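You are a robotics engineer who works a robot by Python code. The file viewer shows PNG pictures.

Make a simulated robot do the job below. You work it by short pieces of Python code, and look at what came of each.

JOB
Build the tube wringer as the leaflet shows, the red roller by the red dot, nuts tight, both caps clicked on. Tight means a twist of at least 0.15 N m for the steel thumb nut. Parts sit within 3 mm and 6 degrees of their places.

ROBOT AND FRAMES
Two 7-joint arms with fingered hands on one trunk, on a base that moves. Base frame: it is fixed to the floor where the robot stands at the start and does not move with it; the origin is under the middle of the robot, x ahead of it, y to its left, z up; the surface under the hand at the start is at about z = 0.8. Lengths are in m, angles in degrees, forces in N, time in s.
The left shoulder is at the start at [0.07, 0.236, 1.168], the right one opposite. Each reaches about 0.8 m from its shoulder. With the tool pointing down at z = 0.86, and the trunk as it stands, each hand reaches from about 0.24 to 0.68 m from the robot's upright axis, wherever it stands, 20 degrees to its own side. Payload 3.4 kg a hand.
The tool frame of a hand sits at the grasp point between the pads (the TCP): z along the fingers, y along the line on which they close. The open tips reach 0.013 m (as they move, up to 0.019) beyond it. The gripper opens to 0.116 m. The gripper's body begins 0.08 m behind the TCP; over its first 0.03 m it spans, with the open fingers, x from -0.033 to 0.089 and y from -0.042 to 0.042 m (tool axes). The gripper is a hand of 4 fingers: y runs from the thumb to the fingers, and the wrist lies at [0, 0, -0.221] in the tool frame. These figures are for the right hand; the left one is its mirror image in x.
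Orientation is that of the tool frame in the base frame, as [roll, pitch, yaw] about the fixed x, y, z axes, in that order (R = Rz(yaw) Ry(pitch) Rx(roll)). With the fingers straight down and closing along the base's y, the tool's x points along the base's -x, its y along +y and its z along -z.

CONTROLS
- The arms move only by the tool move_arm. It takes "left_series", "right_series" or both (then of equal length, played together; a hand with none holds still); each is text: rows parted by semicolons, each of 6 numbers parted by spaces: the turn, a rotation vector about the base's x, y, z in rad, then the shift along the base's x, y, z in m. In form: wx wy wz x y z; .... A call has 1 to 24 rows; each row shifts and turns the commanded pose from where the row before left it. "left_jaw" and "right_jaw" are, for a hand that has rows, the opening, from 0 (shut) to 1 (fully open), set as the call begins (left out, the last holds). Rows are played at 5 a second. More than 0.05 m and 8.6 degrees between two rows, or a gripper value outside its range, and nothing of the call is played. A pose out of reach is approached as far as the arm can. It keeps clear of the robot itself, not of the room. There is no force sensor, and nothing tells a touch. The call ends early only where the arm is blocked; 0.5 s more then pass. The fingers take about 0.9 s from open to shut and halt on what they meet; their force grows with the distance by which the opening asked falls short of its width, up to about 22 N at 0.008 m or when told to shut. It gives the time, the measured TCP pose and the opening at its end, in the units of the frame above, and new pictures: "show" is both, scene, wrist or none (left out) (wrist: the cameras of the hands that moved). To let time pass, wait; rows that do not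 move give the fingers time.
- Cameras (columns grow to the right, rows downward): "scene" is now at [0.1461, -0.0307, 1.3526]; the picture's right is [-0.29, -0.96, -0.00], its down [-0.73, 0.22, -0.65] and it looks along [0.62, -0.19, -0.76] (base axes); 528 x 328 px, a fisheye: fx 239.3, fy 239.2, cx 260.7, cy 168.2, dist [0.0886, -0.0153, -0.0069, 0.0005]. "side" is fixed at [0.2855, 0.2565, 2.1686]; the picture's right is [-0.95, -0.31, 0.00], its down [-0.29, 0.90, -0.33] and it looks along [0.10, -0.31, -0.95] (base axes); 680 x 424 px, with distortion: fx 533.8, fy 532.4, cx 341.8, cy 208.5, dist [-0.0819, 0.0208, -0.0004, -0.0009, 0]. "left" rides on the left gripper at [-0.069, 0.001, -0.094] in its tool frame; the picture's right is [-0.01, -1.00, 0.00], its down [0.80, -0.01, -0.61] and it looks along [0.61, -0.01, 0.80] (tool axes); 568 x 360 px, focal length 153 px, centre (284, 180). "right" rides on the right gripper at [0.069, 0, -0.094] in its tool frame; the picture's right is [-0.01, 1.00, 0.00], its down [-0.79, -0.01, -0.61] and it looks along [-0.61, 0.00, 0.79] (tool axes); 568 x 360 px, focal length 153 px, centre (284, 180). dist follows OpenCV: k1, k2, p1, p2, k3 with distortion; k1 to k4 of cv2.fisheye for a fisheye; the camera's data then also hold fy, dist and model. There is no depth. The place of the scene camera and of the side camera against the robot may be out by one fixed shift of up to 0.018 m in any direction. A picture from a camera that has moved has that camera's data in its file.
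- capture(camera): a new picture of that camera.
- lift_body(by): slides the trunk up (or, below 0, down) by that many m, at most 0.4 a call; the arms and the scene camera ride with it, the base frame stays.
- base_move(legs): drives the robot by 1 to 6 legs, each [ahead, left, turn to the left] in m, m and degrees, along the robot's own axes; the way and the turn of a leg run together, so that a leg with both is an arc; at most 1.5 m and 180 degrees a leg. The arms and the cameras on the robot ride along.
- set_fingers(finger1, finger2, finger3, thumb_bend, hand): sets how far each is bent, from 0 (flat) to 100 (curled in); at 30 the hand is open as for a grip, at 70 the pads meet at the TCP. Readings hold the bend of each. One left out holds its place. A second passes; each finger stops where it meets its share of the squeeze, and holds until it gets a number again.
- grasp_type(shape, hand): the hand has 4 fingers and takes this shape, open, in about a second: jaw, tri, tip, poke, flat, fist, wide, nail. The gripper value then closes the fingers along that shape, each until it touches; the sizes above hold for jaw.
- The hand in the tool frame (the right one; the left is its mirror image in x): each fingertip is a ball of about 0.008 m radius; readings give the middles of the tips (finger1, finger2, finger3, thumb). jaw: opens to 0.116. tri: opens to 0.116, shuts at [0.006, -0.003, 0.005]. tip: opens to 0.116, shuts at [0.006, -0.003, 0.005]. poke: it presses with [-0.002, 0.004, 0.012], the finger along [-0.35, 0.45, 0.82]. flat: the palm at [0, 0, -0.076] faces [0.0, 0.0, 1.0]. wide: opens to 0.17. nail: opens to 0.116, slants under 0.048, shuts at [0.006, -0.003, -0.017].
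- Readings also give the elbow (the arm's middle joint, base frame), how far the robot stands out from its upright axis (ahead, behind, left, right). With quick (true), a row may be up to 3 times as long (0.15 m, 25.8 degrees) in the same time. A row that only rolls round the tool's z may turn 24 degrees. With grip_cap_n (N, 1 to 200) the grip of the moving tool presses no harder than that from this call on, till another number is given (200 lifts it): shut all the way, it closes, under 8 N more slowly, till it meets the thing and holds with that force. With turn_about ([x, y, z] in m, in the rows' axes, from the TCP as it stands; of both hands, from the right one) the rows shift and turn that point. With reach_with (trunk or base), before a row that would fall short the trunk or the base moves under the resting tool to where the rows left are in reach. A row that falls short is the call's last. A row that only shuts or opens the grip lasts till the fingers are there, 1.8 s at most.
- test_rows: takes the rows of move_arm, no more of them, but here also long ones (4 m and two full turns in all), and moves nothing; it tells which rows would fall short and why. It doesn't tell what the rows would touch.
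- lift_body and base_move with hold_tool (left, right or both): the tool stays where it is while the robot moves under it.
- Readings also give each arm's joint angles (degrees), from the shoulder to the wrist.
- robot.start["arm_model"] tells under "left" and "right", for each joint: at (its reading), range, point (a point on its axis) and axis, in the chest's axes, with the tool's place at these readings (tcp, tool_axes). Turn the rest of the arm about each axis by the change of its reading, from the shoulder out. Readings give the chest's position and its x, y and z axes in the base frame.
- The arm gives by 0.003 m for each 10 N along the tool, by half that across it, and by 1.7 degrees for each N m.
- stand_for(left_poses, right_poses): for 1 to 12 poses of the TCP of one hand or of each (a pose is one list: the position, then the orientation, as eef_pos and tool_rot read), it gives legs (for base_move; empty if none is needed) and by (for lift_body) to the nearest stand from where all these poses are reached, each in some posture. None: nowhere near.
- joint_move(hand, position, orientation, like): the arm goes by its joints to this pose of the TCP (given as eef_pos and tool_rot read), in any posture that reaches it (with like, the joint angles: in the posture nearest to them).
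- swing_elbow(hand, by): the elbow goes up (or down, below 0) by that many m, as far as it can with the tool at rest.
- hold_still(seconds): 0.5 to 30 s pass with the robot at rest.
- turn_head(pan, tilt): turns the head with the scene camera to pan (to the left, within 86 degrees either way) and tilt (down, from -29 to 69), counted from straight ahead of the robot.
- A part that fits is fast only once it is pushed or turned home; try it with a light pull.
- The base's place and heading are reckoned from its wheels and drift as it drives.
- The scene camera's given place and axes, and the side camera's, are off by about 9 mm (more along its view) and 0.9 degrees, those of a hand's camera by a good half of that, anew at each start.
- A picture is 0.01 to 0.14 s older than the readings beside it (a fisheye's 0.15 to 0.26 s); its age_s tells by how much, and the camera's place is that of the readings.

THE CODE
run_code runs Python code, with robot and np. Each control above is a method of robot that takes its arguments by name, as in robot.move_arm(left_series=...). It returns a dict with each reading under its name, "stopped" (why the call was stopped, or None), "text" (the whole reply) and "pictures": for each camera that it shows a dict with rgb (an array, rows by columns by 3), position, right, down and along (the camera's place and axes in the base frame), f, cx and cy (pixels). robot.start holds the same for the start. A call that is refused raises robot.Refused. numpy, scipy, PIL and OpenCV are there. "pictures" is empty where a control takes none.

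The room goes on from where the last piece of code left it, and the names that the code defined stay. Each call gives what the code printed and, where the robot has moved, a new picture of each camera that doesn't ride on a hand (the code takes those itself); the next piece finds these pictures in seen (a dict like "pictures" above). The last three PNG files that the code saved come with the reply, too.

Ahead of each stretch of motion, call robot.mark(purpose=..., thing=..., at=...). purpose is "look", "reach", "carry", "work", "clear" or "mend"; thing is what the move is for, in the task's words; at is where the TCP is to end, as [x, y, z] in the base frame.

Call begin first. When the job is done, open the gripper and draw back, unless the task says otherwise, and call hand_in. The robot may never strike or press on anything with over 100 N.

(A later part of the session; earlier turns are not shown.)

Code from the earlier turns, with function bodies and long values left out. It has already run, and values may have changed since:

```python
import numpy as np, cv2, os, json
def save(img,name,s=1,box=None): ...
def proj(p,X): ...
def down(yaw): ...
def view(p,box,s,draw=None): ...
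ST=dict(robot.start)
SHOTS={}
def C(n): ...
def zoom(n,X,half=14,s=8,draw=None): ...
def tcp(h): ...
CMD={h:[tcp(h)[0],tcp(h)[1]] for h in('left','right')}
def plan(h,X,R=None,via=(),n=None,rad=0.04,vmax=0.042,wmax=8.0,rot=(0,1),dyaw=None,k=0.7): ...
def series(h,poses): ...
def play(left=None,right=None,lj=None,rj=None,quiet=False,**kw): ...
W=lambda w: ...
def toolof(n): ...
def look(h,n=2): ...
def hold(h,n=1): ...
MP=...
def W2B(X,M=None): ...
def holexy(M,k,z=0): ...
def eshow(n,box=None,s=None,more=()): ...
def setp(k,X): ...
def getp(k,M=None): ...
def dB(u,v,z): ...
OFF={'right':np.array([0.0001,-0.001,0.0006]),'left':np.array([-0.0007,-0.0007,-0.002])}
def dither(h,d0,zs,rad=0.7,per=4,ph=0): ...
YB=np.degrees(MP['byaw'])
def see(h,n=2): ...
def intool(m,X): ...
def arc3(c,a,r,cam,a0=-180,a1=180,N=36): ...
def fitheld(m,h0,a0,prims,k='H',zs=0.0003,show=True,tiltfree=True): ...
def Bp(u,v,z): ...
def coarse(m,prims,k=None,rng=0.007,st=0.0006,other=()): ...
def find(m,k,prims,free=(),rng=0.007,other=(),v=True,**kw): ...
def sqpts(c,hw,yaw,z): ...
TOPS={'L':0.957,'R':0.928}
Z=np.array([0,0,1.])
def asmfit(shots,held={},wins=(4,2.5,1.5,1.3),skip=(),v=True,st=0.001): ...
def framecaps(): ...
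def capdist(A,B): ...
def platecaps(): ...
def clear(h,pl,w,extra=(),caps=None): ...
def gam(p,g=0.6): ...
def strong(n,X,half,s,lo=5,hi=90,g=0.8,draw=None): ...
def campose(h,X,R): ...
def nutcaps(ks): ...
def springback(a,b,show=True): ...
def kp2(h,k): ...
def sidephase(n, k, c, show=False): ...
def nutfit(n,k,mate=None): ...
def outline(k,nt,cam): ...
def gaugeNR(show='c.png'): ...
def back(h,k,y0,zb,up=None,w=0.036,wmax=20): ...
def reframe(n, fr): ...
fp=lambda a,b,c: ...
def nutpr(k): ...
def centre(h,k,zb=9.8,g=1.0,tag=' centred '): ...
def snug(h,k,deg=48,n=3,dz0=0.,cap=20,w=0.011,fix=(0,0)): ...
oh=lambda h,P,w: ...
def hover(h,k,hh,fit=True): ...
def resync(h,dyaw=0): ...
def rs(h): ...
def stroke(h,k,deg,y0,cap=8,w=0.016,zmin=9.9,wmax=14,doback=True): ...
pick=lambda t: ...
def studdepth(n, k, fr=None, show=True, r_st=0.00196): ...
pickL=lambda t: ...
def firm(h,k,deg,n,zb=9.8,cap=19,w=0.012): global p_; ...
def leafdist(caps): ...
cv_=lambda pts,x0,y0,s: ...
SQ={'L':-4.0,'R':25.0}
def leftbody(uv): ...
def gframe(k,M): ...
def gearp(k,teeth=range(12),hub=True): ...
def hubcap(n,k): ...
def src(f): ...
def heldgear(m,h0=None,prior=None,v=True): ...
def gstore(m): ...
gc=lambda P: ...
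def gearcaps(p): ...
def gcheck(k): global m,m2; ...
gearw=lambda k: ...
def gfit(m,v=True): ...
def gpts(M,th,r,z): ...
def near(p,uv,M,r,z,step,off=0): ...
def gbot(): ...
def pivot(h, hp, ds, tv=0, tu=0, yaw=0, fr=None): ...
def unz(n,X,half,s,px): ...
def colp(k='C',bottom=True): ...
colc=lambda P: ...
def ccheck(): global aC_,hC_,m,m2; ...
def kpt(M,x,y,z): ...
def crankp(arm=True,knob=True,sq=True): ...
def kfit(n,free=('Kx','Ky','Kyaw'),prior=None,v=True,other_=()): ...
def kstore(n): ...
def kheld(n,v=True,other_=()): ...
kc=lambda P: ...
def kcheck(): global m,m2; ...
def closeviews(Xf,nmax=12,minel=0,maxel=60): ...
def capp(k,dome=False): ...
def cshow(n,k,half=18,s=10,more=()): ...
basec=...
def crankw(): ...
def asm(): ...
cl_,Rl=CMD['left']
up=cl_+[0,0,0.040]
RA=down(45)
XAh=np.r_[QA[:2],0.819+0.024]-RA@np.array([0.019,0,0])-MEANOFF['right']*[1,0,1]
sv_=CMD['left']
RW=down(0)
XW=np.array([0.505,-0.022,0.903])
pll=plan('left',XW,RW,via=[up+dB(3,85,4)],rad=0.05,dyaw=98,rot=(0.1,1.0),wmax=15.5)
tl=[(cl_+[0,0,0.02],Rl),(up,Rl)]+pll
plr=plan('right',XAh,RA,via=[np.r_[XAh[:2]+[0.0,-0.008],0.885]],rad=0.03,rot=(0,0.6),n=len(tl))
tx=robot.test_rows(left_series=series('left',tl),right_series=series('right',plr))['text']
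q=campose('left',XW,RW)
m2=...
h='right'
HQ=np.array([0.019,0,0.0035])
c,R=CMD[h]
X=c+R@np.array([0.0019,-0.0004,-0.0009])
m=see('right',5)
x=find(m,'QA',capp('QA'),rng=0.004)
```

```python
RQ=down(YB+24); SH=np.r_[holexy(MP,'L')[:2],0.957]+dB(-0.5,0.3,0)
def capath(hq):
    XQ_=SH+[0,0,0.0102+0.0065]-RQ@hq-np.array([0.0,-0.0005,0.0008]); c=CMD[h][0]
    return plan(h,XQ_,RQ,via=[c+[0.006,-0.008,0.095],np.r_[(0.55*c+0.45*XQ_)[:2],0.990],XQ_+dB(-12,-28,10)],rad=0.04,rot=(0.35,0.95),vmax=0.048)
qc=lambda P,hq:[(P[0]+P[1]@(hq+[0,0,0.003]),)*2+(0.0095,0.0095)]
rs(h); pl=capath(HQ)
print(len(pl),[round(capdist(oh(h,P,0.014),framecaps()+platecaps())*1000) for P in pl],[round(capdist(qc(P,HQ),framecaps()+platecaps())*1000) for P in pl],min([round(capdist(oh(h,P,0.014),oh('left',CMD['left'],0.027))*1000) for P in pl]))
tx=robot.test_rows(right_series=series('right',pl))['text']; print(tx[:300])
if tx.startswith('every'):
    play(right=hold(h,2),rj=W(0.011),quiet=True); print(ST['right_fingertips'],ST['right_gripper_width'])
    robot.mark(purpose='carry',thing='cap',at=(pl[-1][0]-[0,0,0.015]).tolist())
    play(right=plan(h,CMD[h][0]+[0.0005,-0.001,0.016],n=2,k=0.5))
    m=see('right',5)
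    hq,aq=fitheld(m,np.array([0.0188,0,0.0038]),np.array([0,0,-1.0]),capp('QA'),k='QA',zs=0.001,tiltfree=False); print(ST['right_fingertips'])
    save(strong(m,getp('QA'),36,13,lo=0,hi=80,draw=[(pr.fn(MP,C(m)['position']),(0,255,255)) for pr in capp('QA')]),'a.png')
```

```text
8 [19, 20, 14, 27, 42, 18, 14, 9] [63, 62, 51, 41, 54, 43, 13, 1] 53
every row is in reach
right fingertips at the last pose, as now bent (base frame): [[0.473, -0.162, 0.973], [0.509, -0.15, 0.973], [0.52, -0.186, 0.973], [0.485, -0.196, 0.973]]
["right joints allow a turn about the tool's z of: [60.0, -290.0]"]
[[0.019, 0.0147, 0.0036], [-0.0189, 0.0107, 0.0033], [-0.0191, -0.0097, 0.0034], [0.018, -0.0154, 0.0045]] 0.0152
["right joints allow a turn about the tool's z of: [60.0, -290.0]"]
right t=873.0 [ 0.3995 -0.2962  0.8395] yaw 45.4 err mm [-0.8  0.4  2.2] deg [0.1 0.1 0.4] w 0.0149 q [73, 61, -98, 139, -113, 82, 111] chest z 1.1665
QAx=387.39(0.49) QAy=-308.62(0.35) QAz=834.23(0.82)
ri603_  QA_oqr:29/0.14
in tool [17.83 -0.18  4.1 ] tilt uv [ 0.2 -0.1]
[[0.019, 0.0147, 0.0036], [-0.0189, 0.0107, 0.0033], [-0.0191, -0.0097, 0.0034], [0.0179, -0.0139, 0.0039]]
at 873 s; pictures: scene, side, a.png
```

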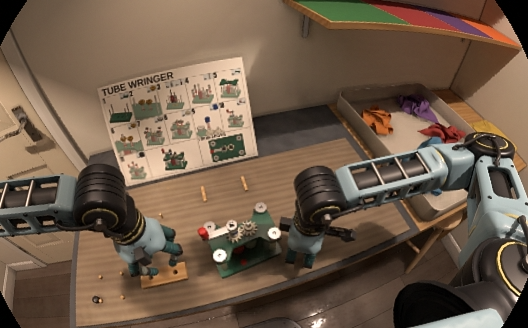

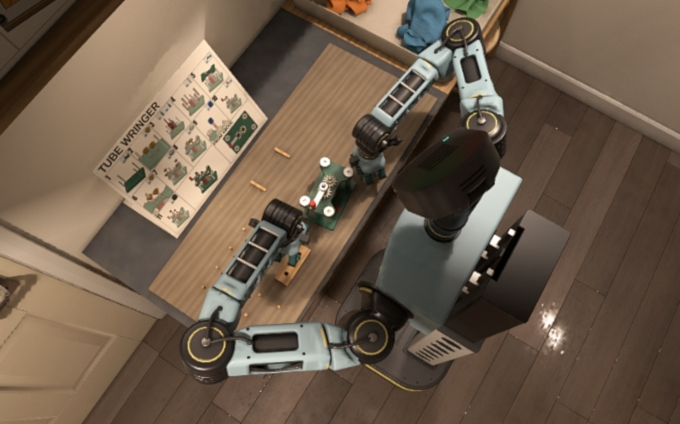

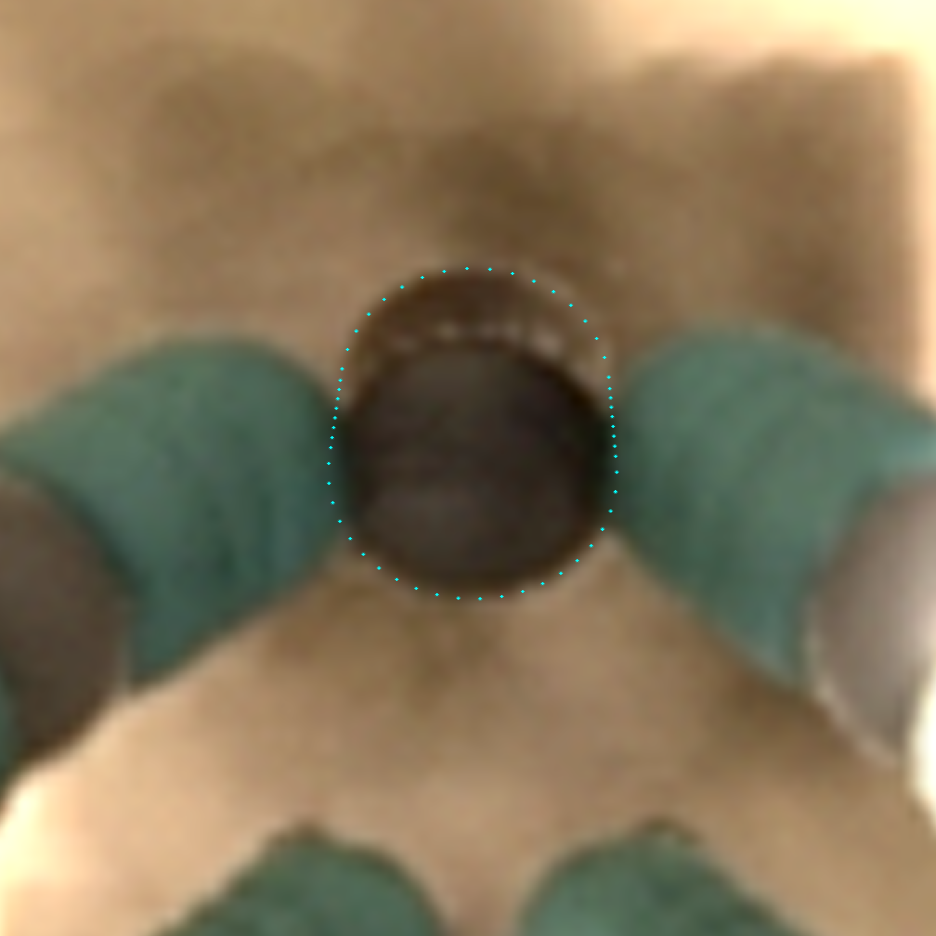

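```python
rs(h)
XQ_=SH+[0,0,0.0102+0.007]-RQ@np.array([0.0182,-0.0002,0.004])-np.array([0.0,-0.0005,0.0008]); c=CMD[h][0]
pl=plan(h,XQ_,RQ,via=[c+[0.006,-0.008,0.085],np.r_[(0.55*c+0.45*XQ_)[:2],0.992],XQ_+dB(-8,-20,11)],rad=0.04,rot=(0.35,0.95),n=9)
print([round(capdist(oh(h,P,0.014),framecaps()+platecaps())*1000) for P in pl],[round(capdist(qc(P,hq),framecaps()+platecaps())*1000) for P in pl])
play(right=pl)
def qcheck(h,k,K_,held=True):
    global m,m2,hq,aq
    m2=see('left',4); m=see('right',4); n,g=(m,m2) if h=='right' else (m2,m)
    asmfit([m,m2],held={h:[(hq,hq+[0,0,0.008],0.010,0.010)]},wins=(5,3,2,1.3),v=False)
    for a_,b_ in(('left',m2),('right',m)): OFF[a_]=toolof(b_)[0]-CMD[a_][0]
    t,R=toolof(n); setp(K_,t+R@hq); MP[K_+'tx']=MP[K_+'ty']=0
    print('coarse',(coarse(n,capp(K_),K_,0.003,st=0.0005)*1000).round(1))
    hq,aq=fitheld(n,intool(n,getp(K_)),R.T@Z,capp(K_),k=K_,zs=0.0006,tiltfree=False)
    b=getp(K_)-Z*0.0102
    print('bottom rel shaft',(W2B(b)-W2B(np.r_[holexy(MP,k)[:2],TOPS[k]]))*1000, ST[h+'_fingertips'])
    sh=[sqpts(holexy(MP,k),0.0035,np.radians(YB+SQ[k]),z) for z in(TOPS[k]-0.003,TOPS[k]-0.0085)]
    dr=[(s_,(255,0,0)) for s_ in sh]
    save(zoom(gam(C(n)),getp(K_),40,11,draw=dr+[(pr.fn(MP,C(n)['position']),(0,255,255)) for pr in capp(K_)]),'a.png')
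    save(zoom(gam(C(g)),b,48,11,draw=dr+[(arc3(b,Z,0.008,C(g)['position']),(0,255,255)),(arc3(getp(K_),Z,0.008,C(g)['position']),(0,255,255))]),'b.png')
SQ['L']=-2.0
qcheck('right','L','QA')
```

```text
[21, 19, 16, 23, 47, 32, 18, 15, 10] [62, 59, 52, 44, 48, 60, 34, 12, 2]
["right joints allow a turn about the tool's z of: [20.0, -320.0]"]
right t=876.1 [ 0.4939 -0.1728  0.9766] yaw 17.7 err mm [-1.7  0.8 -0.8] deg [0.2 0.3 0.4] w 0.0149 q [90, 27, -84, 117, -87, 95, 148] chest z 1.1687
frame: shift [ 0.5 -4.6] turn 7.7
coarse [0. 0. 0.]
QAx=475.10(0.30) QAy=-179.10(0.18) QAz=973.11(0.52)
ri605_  QA_oqr:28/0.07
in tool [17.79 -0.3   4.12] tilt uv [ 0. -0.]
bottom rel shaft [-3.78    0.7564  5.9068] [[0.019, 0.0147, 0.0036], [-0.0189, 0.0107, 0.0033], [-0.0191, -0.0097, 0.0034], [0.0179, -0.0139, 0.0039]]
at 876 s; pictures: scene, side, a.png, b.png
```

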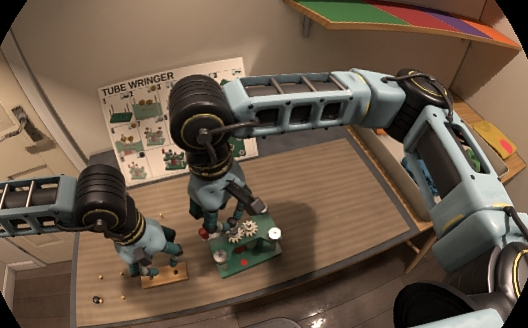

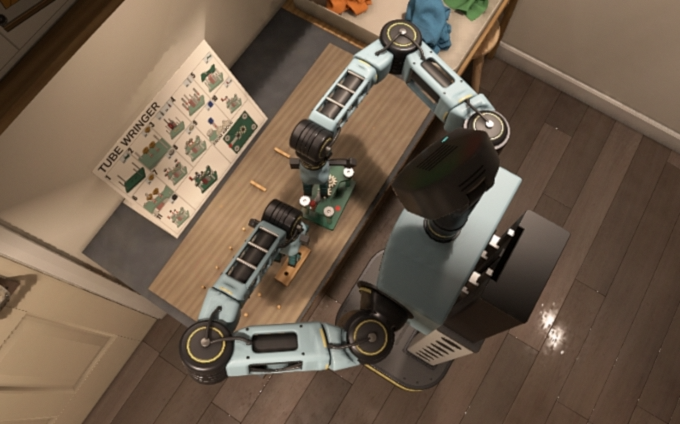

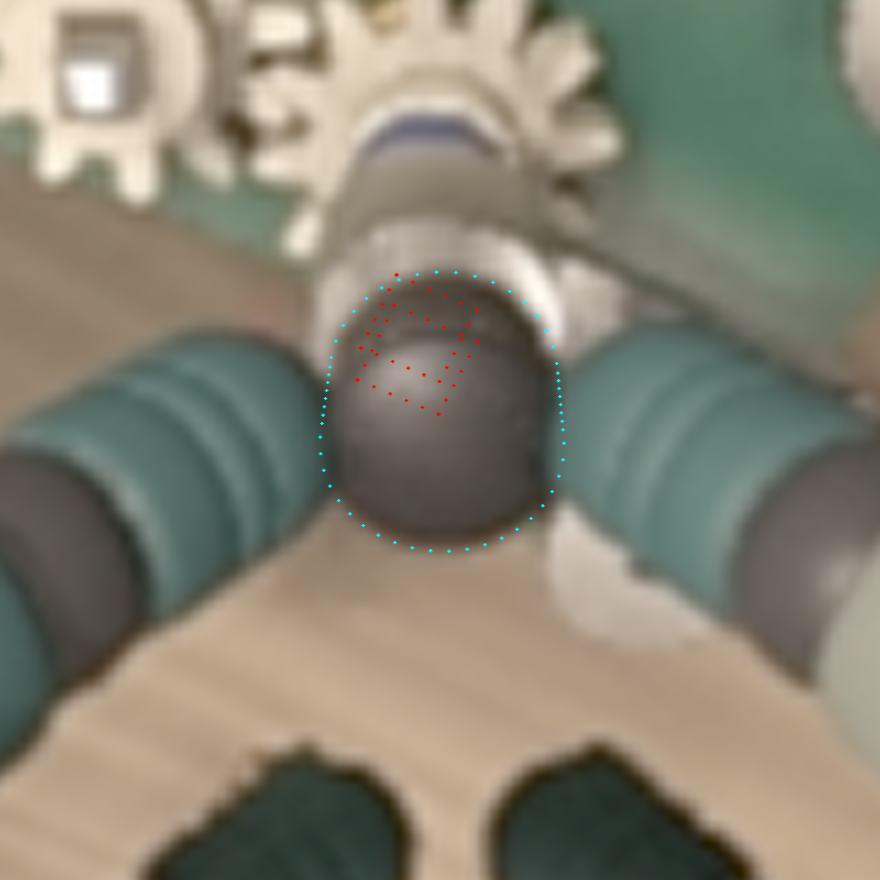

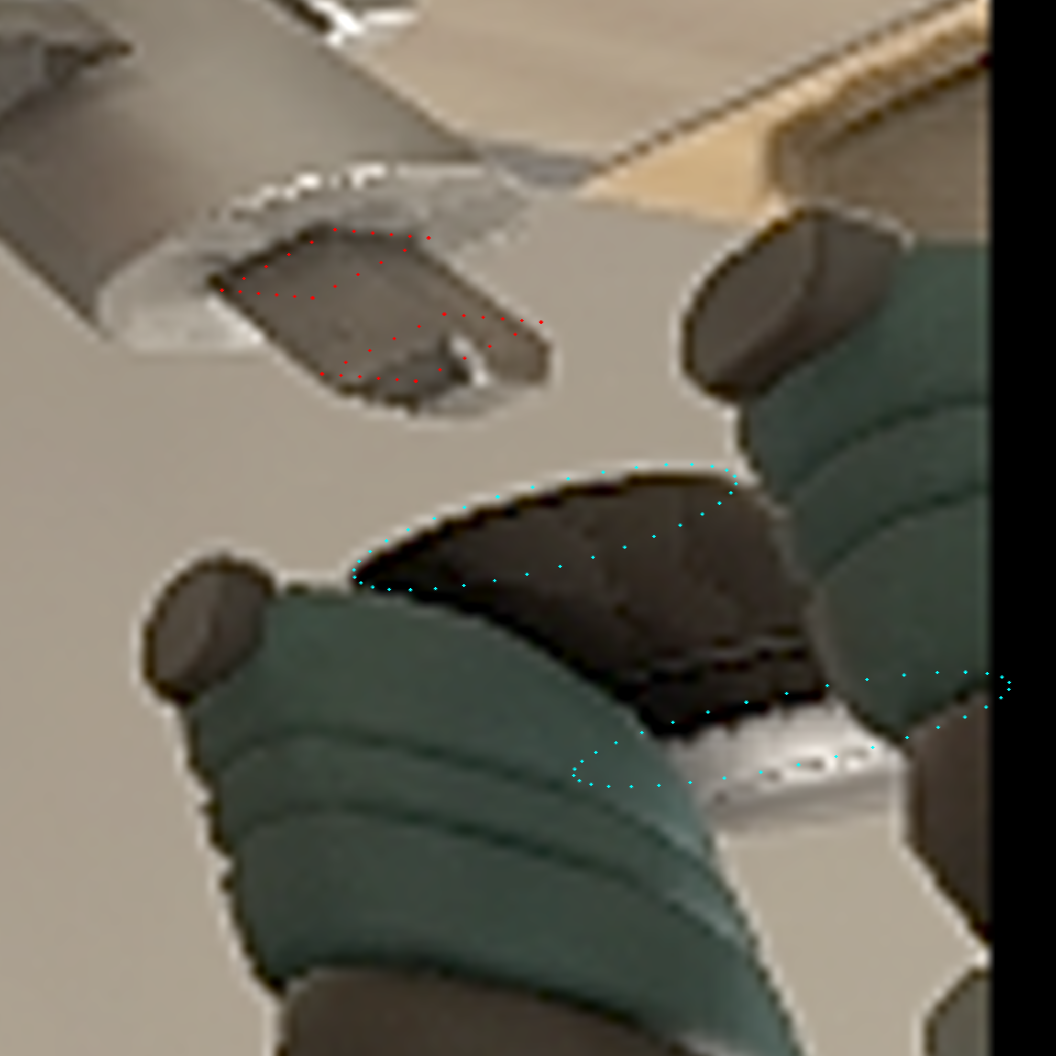

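```python
rs(h); c,R=CMD[h]
pl=[(c+dB(4.2,0.5,-1.5),R)]+dither(h,(4.2,0.4),[-4.5,-7,-9,-11.5],rad=0.4)
play(right=pl)
qcheck('right','L','QA')
```

```text
["right joints allow a turn about the tool's z of: [20.0, -320.0]"]
right t=877.3 [ 0.4992 -0.1732  0.9669] yaw 17.8 err mm [-0.6  0.5  1. ] deg [0.1 0.4 0.5] w 0.0146 q [89, 26, -85, 115, -88, 94, 147] chest z 1.1687
frame: shift [-0.3 -4.2] turn 7.5
coarse [-0.5  0.   0. ]
QAx=480.26(0.30) QAy=-178.92(0.20) QAz=963.26(0.52)
ri607_  QA_oqr:29/0.14
in tool [18.54 -0.13  3.87] tilt uv [-0. -0.]
bottom rel shaft [ 2.0546  1.2393 -3.9436] [[0.019, 0.0147, 0.0036], [-0.0189, 0.0107, 0.0033], [-0.0191, -0.0097, 0.0034], [0.0179, -0.0139, 0.0039]]
at 877 s; pictures: scene, side, a.png, b.png
```

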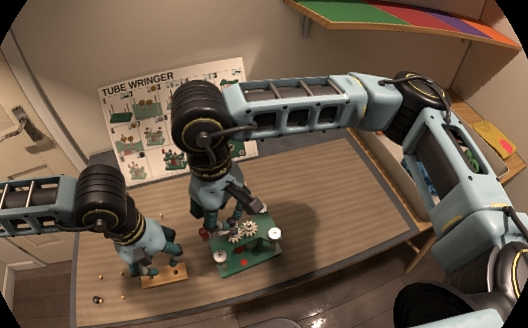

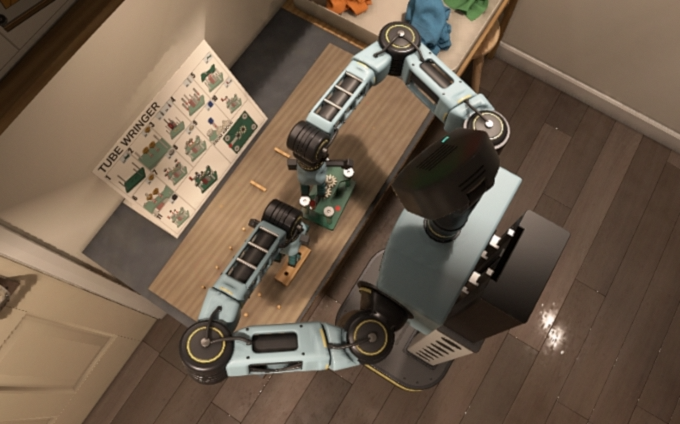

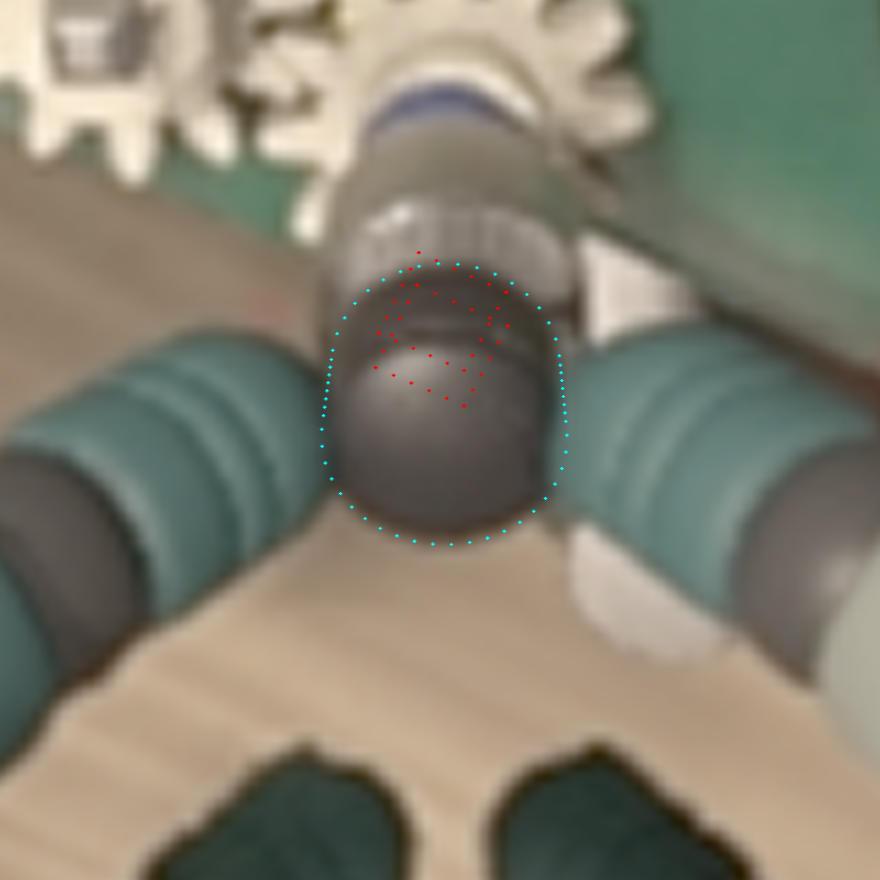

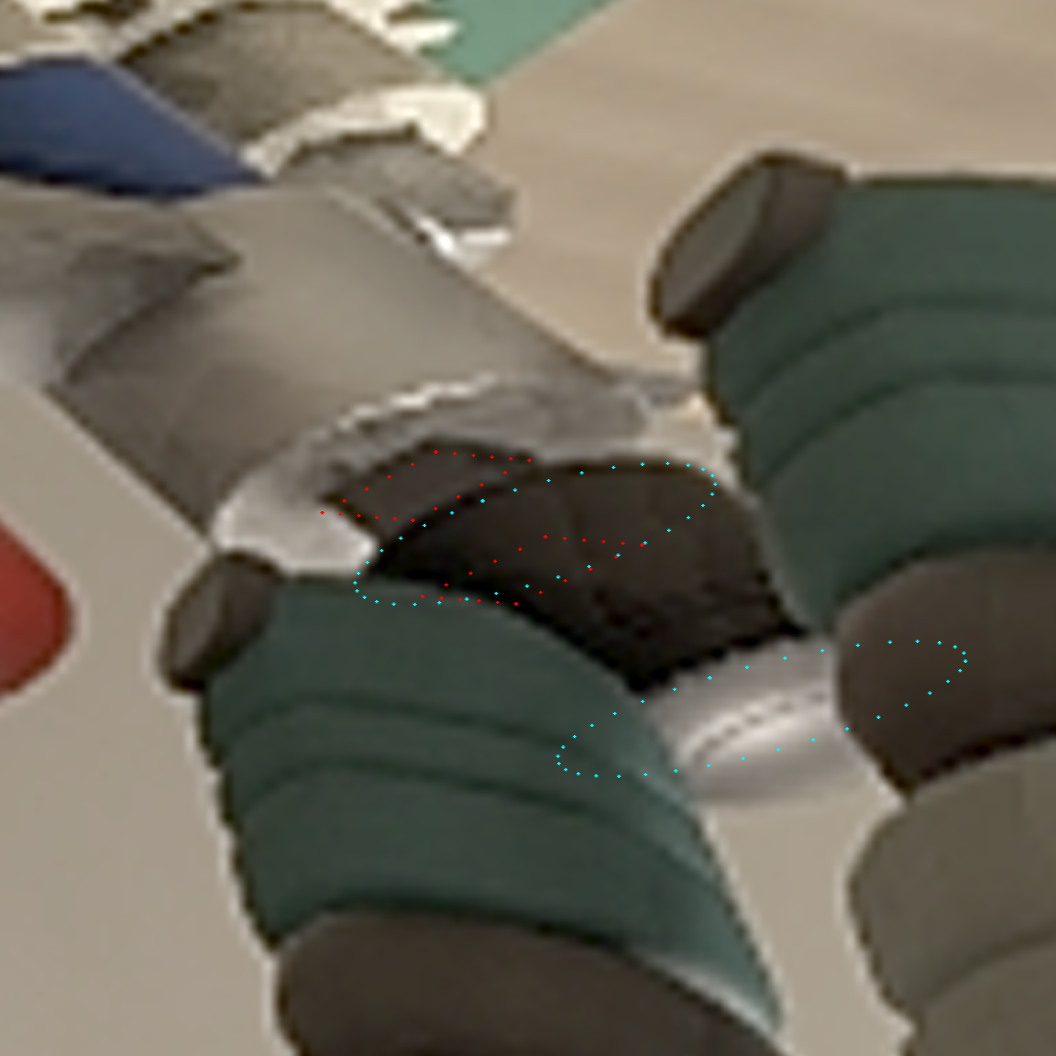

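```python
rs(h); c,R=CMD[h]
robot.mark(purpose='work',thing='cap',at=(c+dB(-1.2,-0.3,-5)).tolist())
play(right=[(c+dB(-1.2,-0.3,-2.2),R),(c+dB(-1.2,-0.3,-4.8),R)])
qcheck('right','L','QA')
```

```text
["right joints allow a turn about the tool's z of: [20.0, -320.0]"]
right t=878.2 [ 0.4996 -0.1729  0.9636] yaw 17.8 err mm [1.  0.9 2.5] deg [0.1 0.4 0.5] w 0.0147 q [89, 26, -86, 115, -89, 94, 147] chest z 1.1688
frame: shift [ 1.4 -3.3] turn 7.5
coarse [1.  0.5 0. ]
QAx=482.03(0.31) QAy=-177.55(0.22) QAz=959.35(0.54)
ri609_  QA_oqr:29/0.19
in tool [17.64 -0.1   3.44] tilt uv [ 0. -0.]
bottom rel shaft [ 2.0627  1.6661 -7.8522] [[0.019, 0.0147, 0.0036], [-0.0189, 0.0107, 0.0033], [-0.0191, -0.0097, 0.0034], [0.0179, -0.0139, 0.0039]]
at 878 s; pictures: scene, side, a.png, b.png
```

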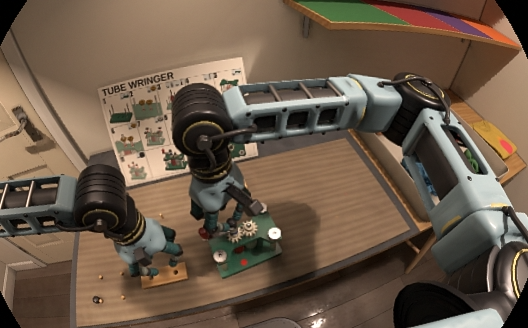

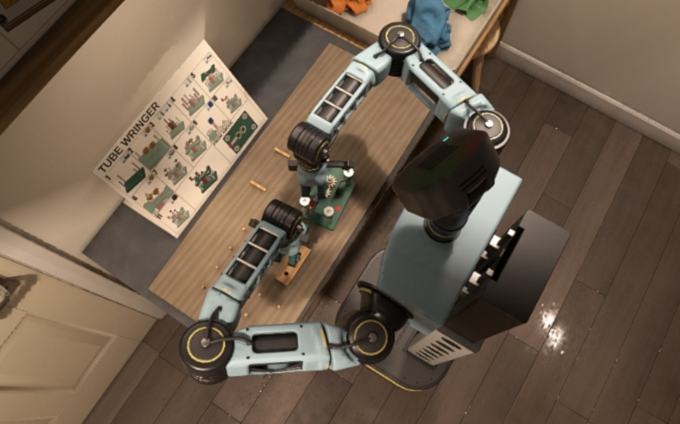

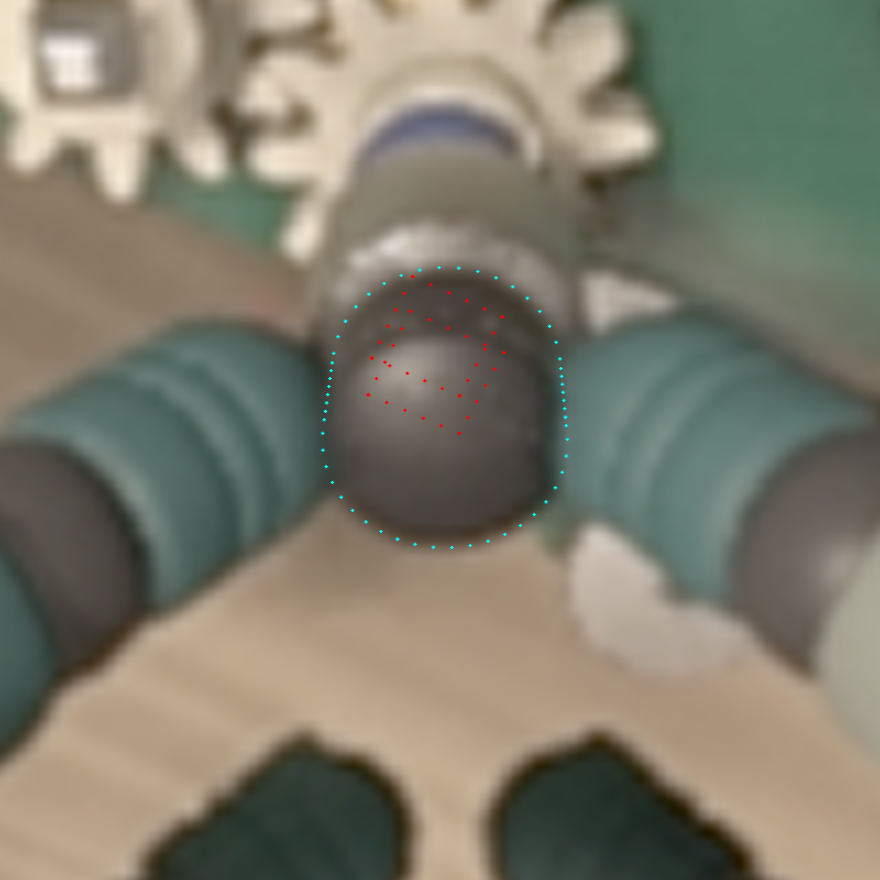

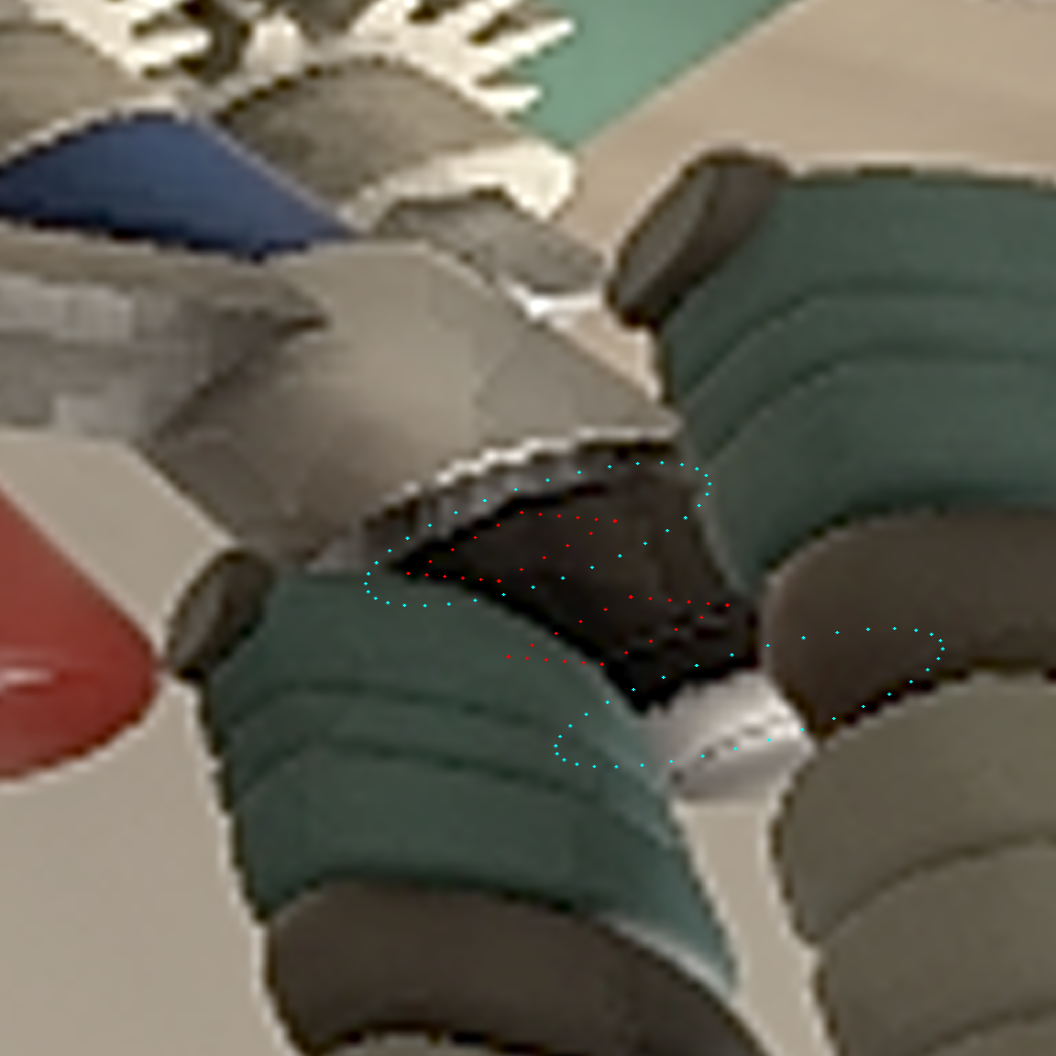

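```python
rs(h); c,R=CMD[h]
play(right=[(c,R),(c+dB(-0.3,0,3),R),(c+dB(-0.6,-0.3,12),R),(c+dB(-0.6,-0.3,19),R)],rj=W(0.0205))
m2=see('left',5); m=see('right',5); CAPS=['L']
asmfit([m,m2],wins=(4,3,2,1.3),v=False)
for a_,b_ in(('left',m2),('right',m)): OFF[a_]=toolof(b_)[0]-CMD[a_][0]
setp('QA',np.r_[holexy(MP,'L')[:2],0.9597]+dB(0.7,1.2,0))
x=find(m,'QA',capp('QA'),rng=0.003); print((W2B(getp('QA'))-W2B(np.r_[holexy(MP,'L')[:2],0.957]))*1000)
GL=proj(C(m2),Bp(0,0.0155,0.948))[0].round(); GLbox=(GL[0]-45,GL[1]-35,GL[0]+45,GL[1]+45)
ref_set=m2
save(view(gam(C(m2)),GLbox,12),'b.png'); save(zoom(gam(C(m)),getp('QA'),36,12,draw=[(pr.fn(MP,C(m)['position']),(0,255,255)) for pr in capp('QA')]),'a.png')
```

```text
["right joints allow a turn about the tool's z of: [20.0, -320.0]"]
right t=879.8 [ 0.4981 -0.1721  0.9795] yaw 17.8 err mm [ 0.2  2.  -0.6] deg [0.  0.3 0.5] w 0.0208 q [90, 26, -84, 115, -87, 95, 148] chest z 1.1687
frame: shift [ 1.5 -3.7] turn 7.6
QAx=480.46(0.13) QAy=-178.48(0.11)
ri611_  QA_oqr:40/0.05 QAs:16/0.21
QA coarse [-0. -0.] in tool [19.13 -0.2  20.21]
[0.5406 1.0166 2.7   ]
at 880 s; pictures: scene, side, b.png, a.png
```

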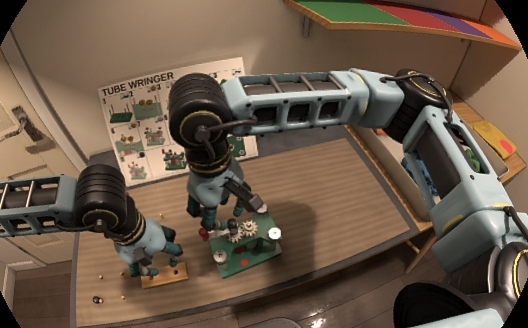

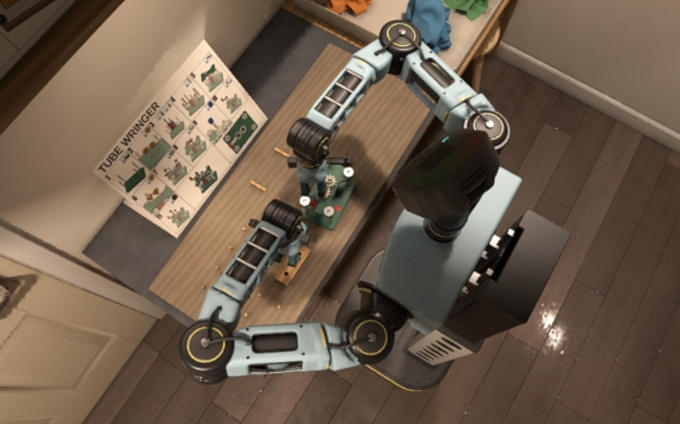

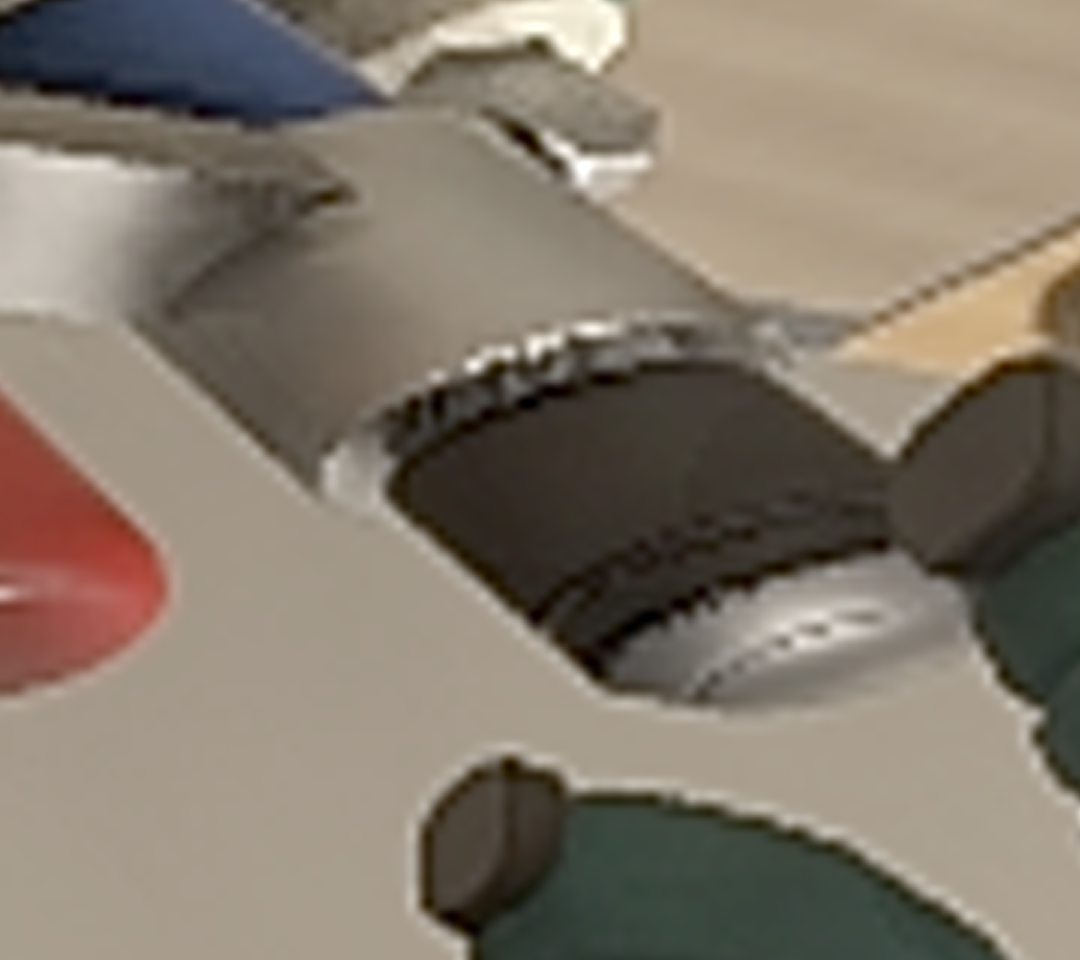

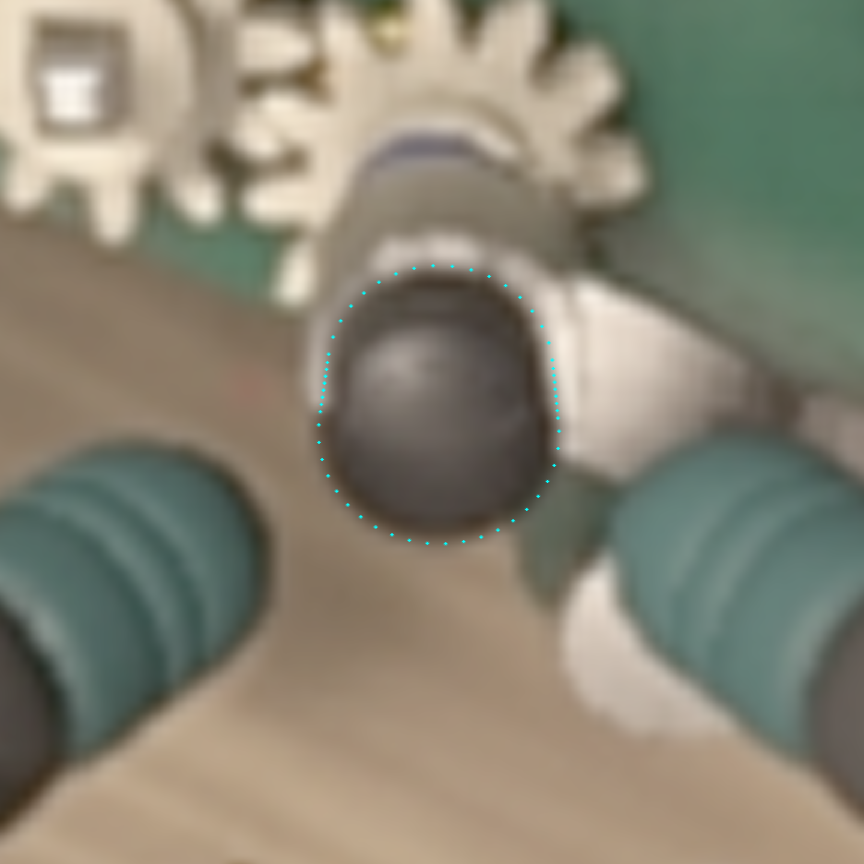

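```python
rs(h); c,R=CMD[h]; P0=c.copy(); off0=tcp(h)[0]-c
robot.mark(purpose='work',thing='cap',at=(c-[0,0,0.008]).tolist())
play(right=[(c,R),(c-[0,0,0.001],R),(c-[0,0,0.005],R),(c-[0,0,0.009],R),(c-[0,0,0.0125],R)],rj=0.0,grip_cap_n=8)
print('extra err',(tcp(h)[0]-CMD[h][0]-off0)*1000,ST['right_fingertips'])
m2=see('left',5); m=see('right',4)
save(view(gam(C(m2)),GLbox,12),'b.png'); save(zoom(gam(C(m)),getp('QA'),40,11),'a.png')
```

```text
["right joints allow a turn about the tool's z of: [20.0, -320.0]"]
right t=882.0 [ 0.4989 -0.1745  0.9737] yaw 18.0 err mm [ 1.  -0.4  6.1] deg [0.1 0.4 0.7] w 0.0 q [90, 26, -85, 115, -88, 95, 147] chest z 1.1688
extra err [ 0.8 -2.4  6.7] [[0.0189, 0.0069, 0.0049], [-0.0191, 0.0059, 0.0046], [-0.0195, -0.006, 0.0043], [0.0178, -0.0046, 0.004]]
at 882 s; pictures: scene, side, b.png, a.png
```

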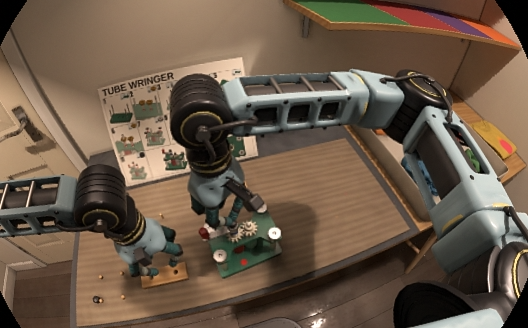

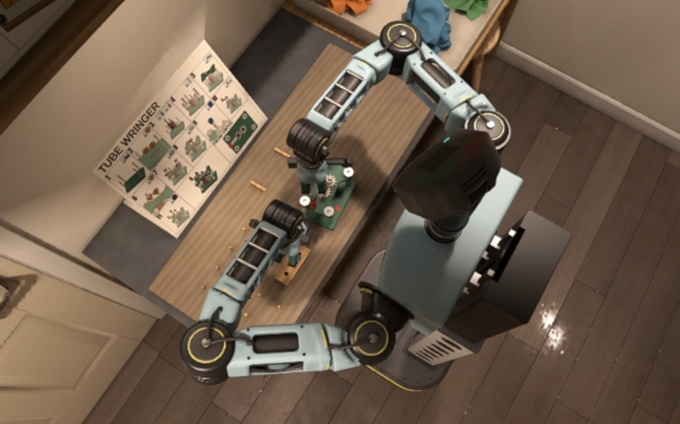

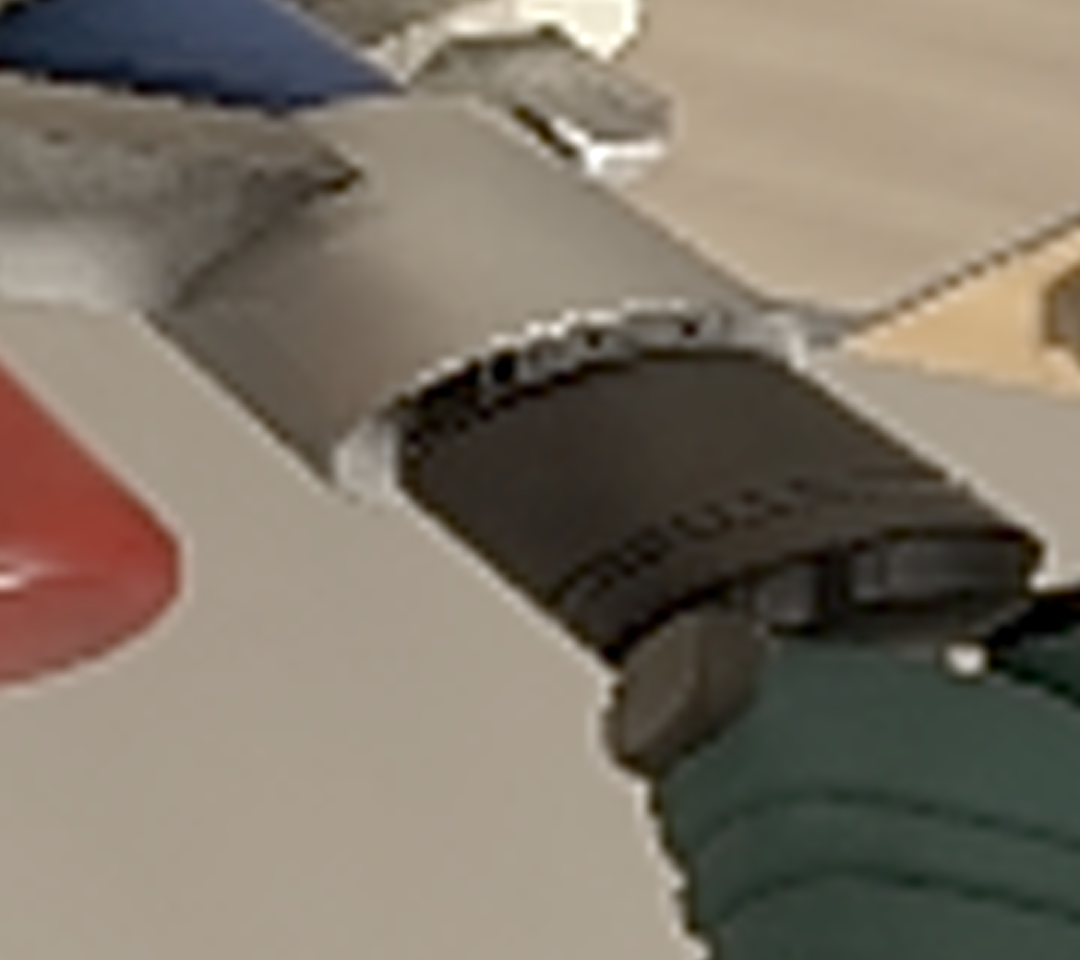

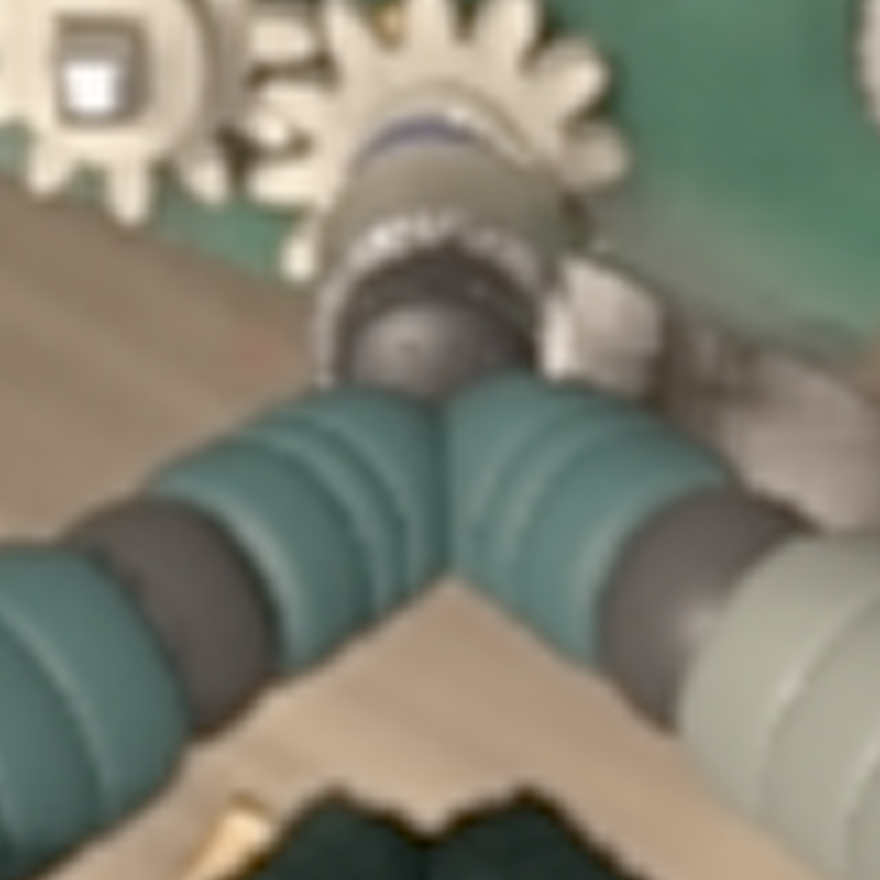

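```python
c,R=CMD[h]
play(right=[(c+[0,0.0006,-0.003],R)]); print('extra err',(tcp(h)[0]-CMD[h][0]-off0)*1000,ST['right_fingertips'])
mp=look('left',5)
play(right=[(P0+[0,0.0005,-0.008],R),(P0+[0,0,-0.001],R)])
m2=see('left',5); m=see('right',4)
save(np.vstack([view(gam(SHOTS[n]),(GL[0]-35,GL[1]-20,GL[0]+45,GL[1]+25),9) for n in(ref_set,mp,m2)]),'b.png'); save(zoom(gam(C(m)),getp('QA'),40,11),'a.png')
```

```text
["right joints allow a turn about the tool's z of: [20.0, -320.0]"]
right t=882.5 [ 0.4978 -0.1731  0.9746] yaw 17.8 err mm [-0.1  0.4 10. ] deg [-0.1  0.7  0.5] w 0.0 q [90, 26, -85, 115, -87, 95, 147] chest z 1.1686
extra err [-0.3 -1.6 10.6] [[0.0186, 0.0076, 0.0048], [-0.0191, 0.0059, 0.0046], [-0.0189, -0.0051, 0.0044], [0.0181, -0.0039, 0.0031]]
["right joints allow a turn about the tool's z of: [20.0, -320.0]"]
right t=883.5 [ 0.4982 -0.1729  0.9803] yaw 17.7 err mm [0.3 1.2 1.2] deg [0.1 0.3 0.4] w 0.0 q [90, 26, -84, 115, -87, 96, 148] chest z 1.1676
at 884 s; pictures: scene, side, b.png, a.png
```

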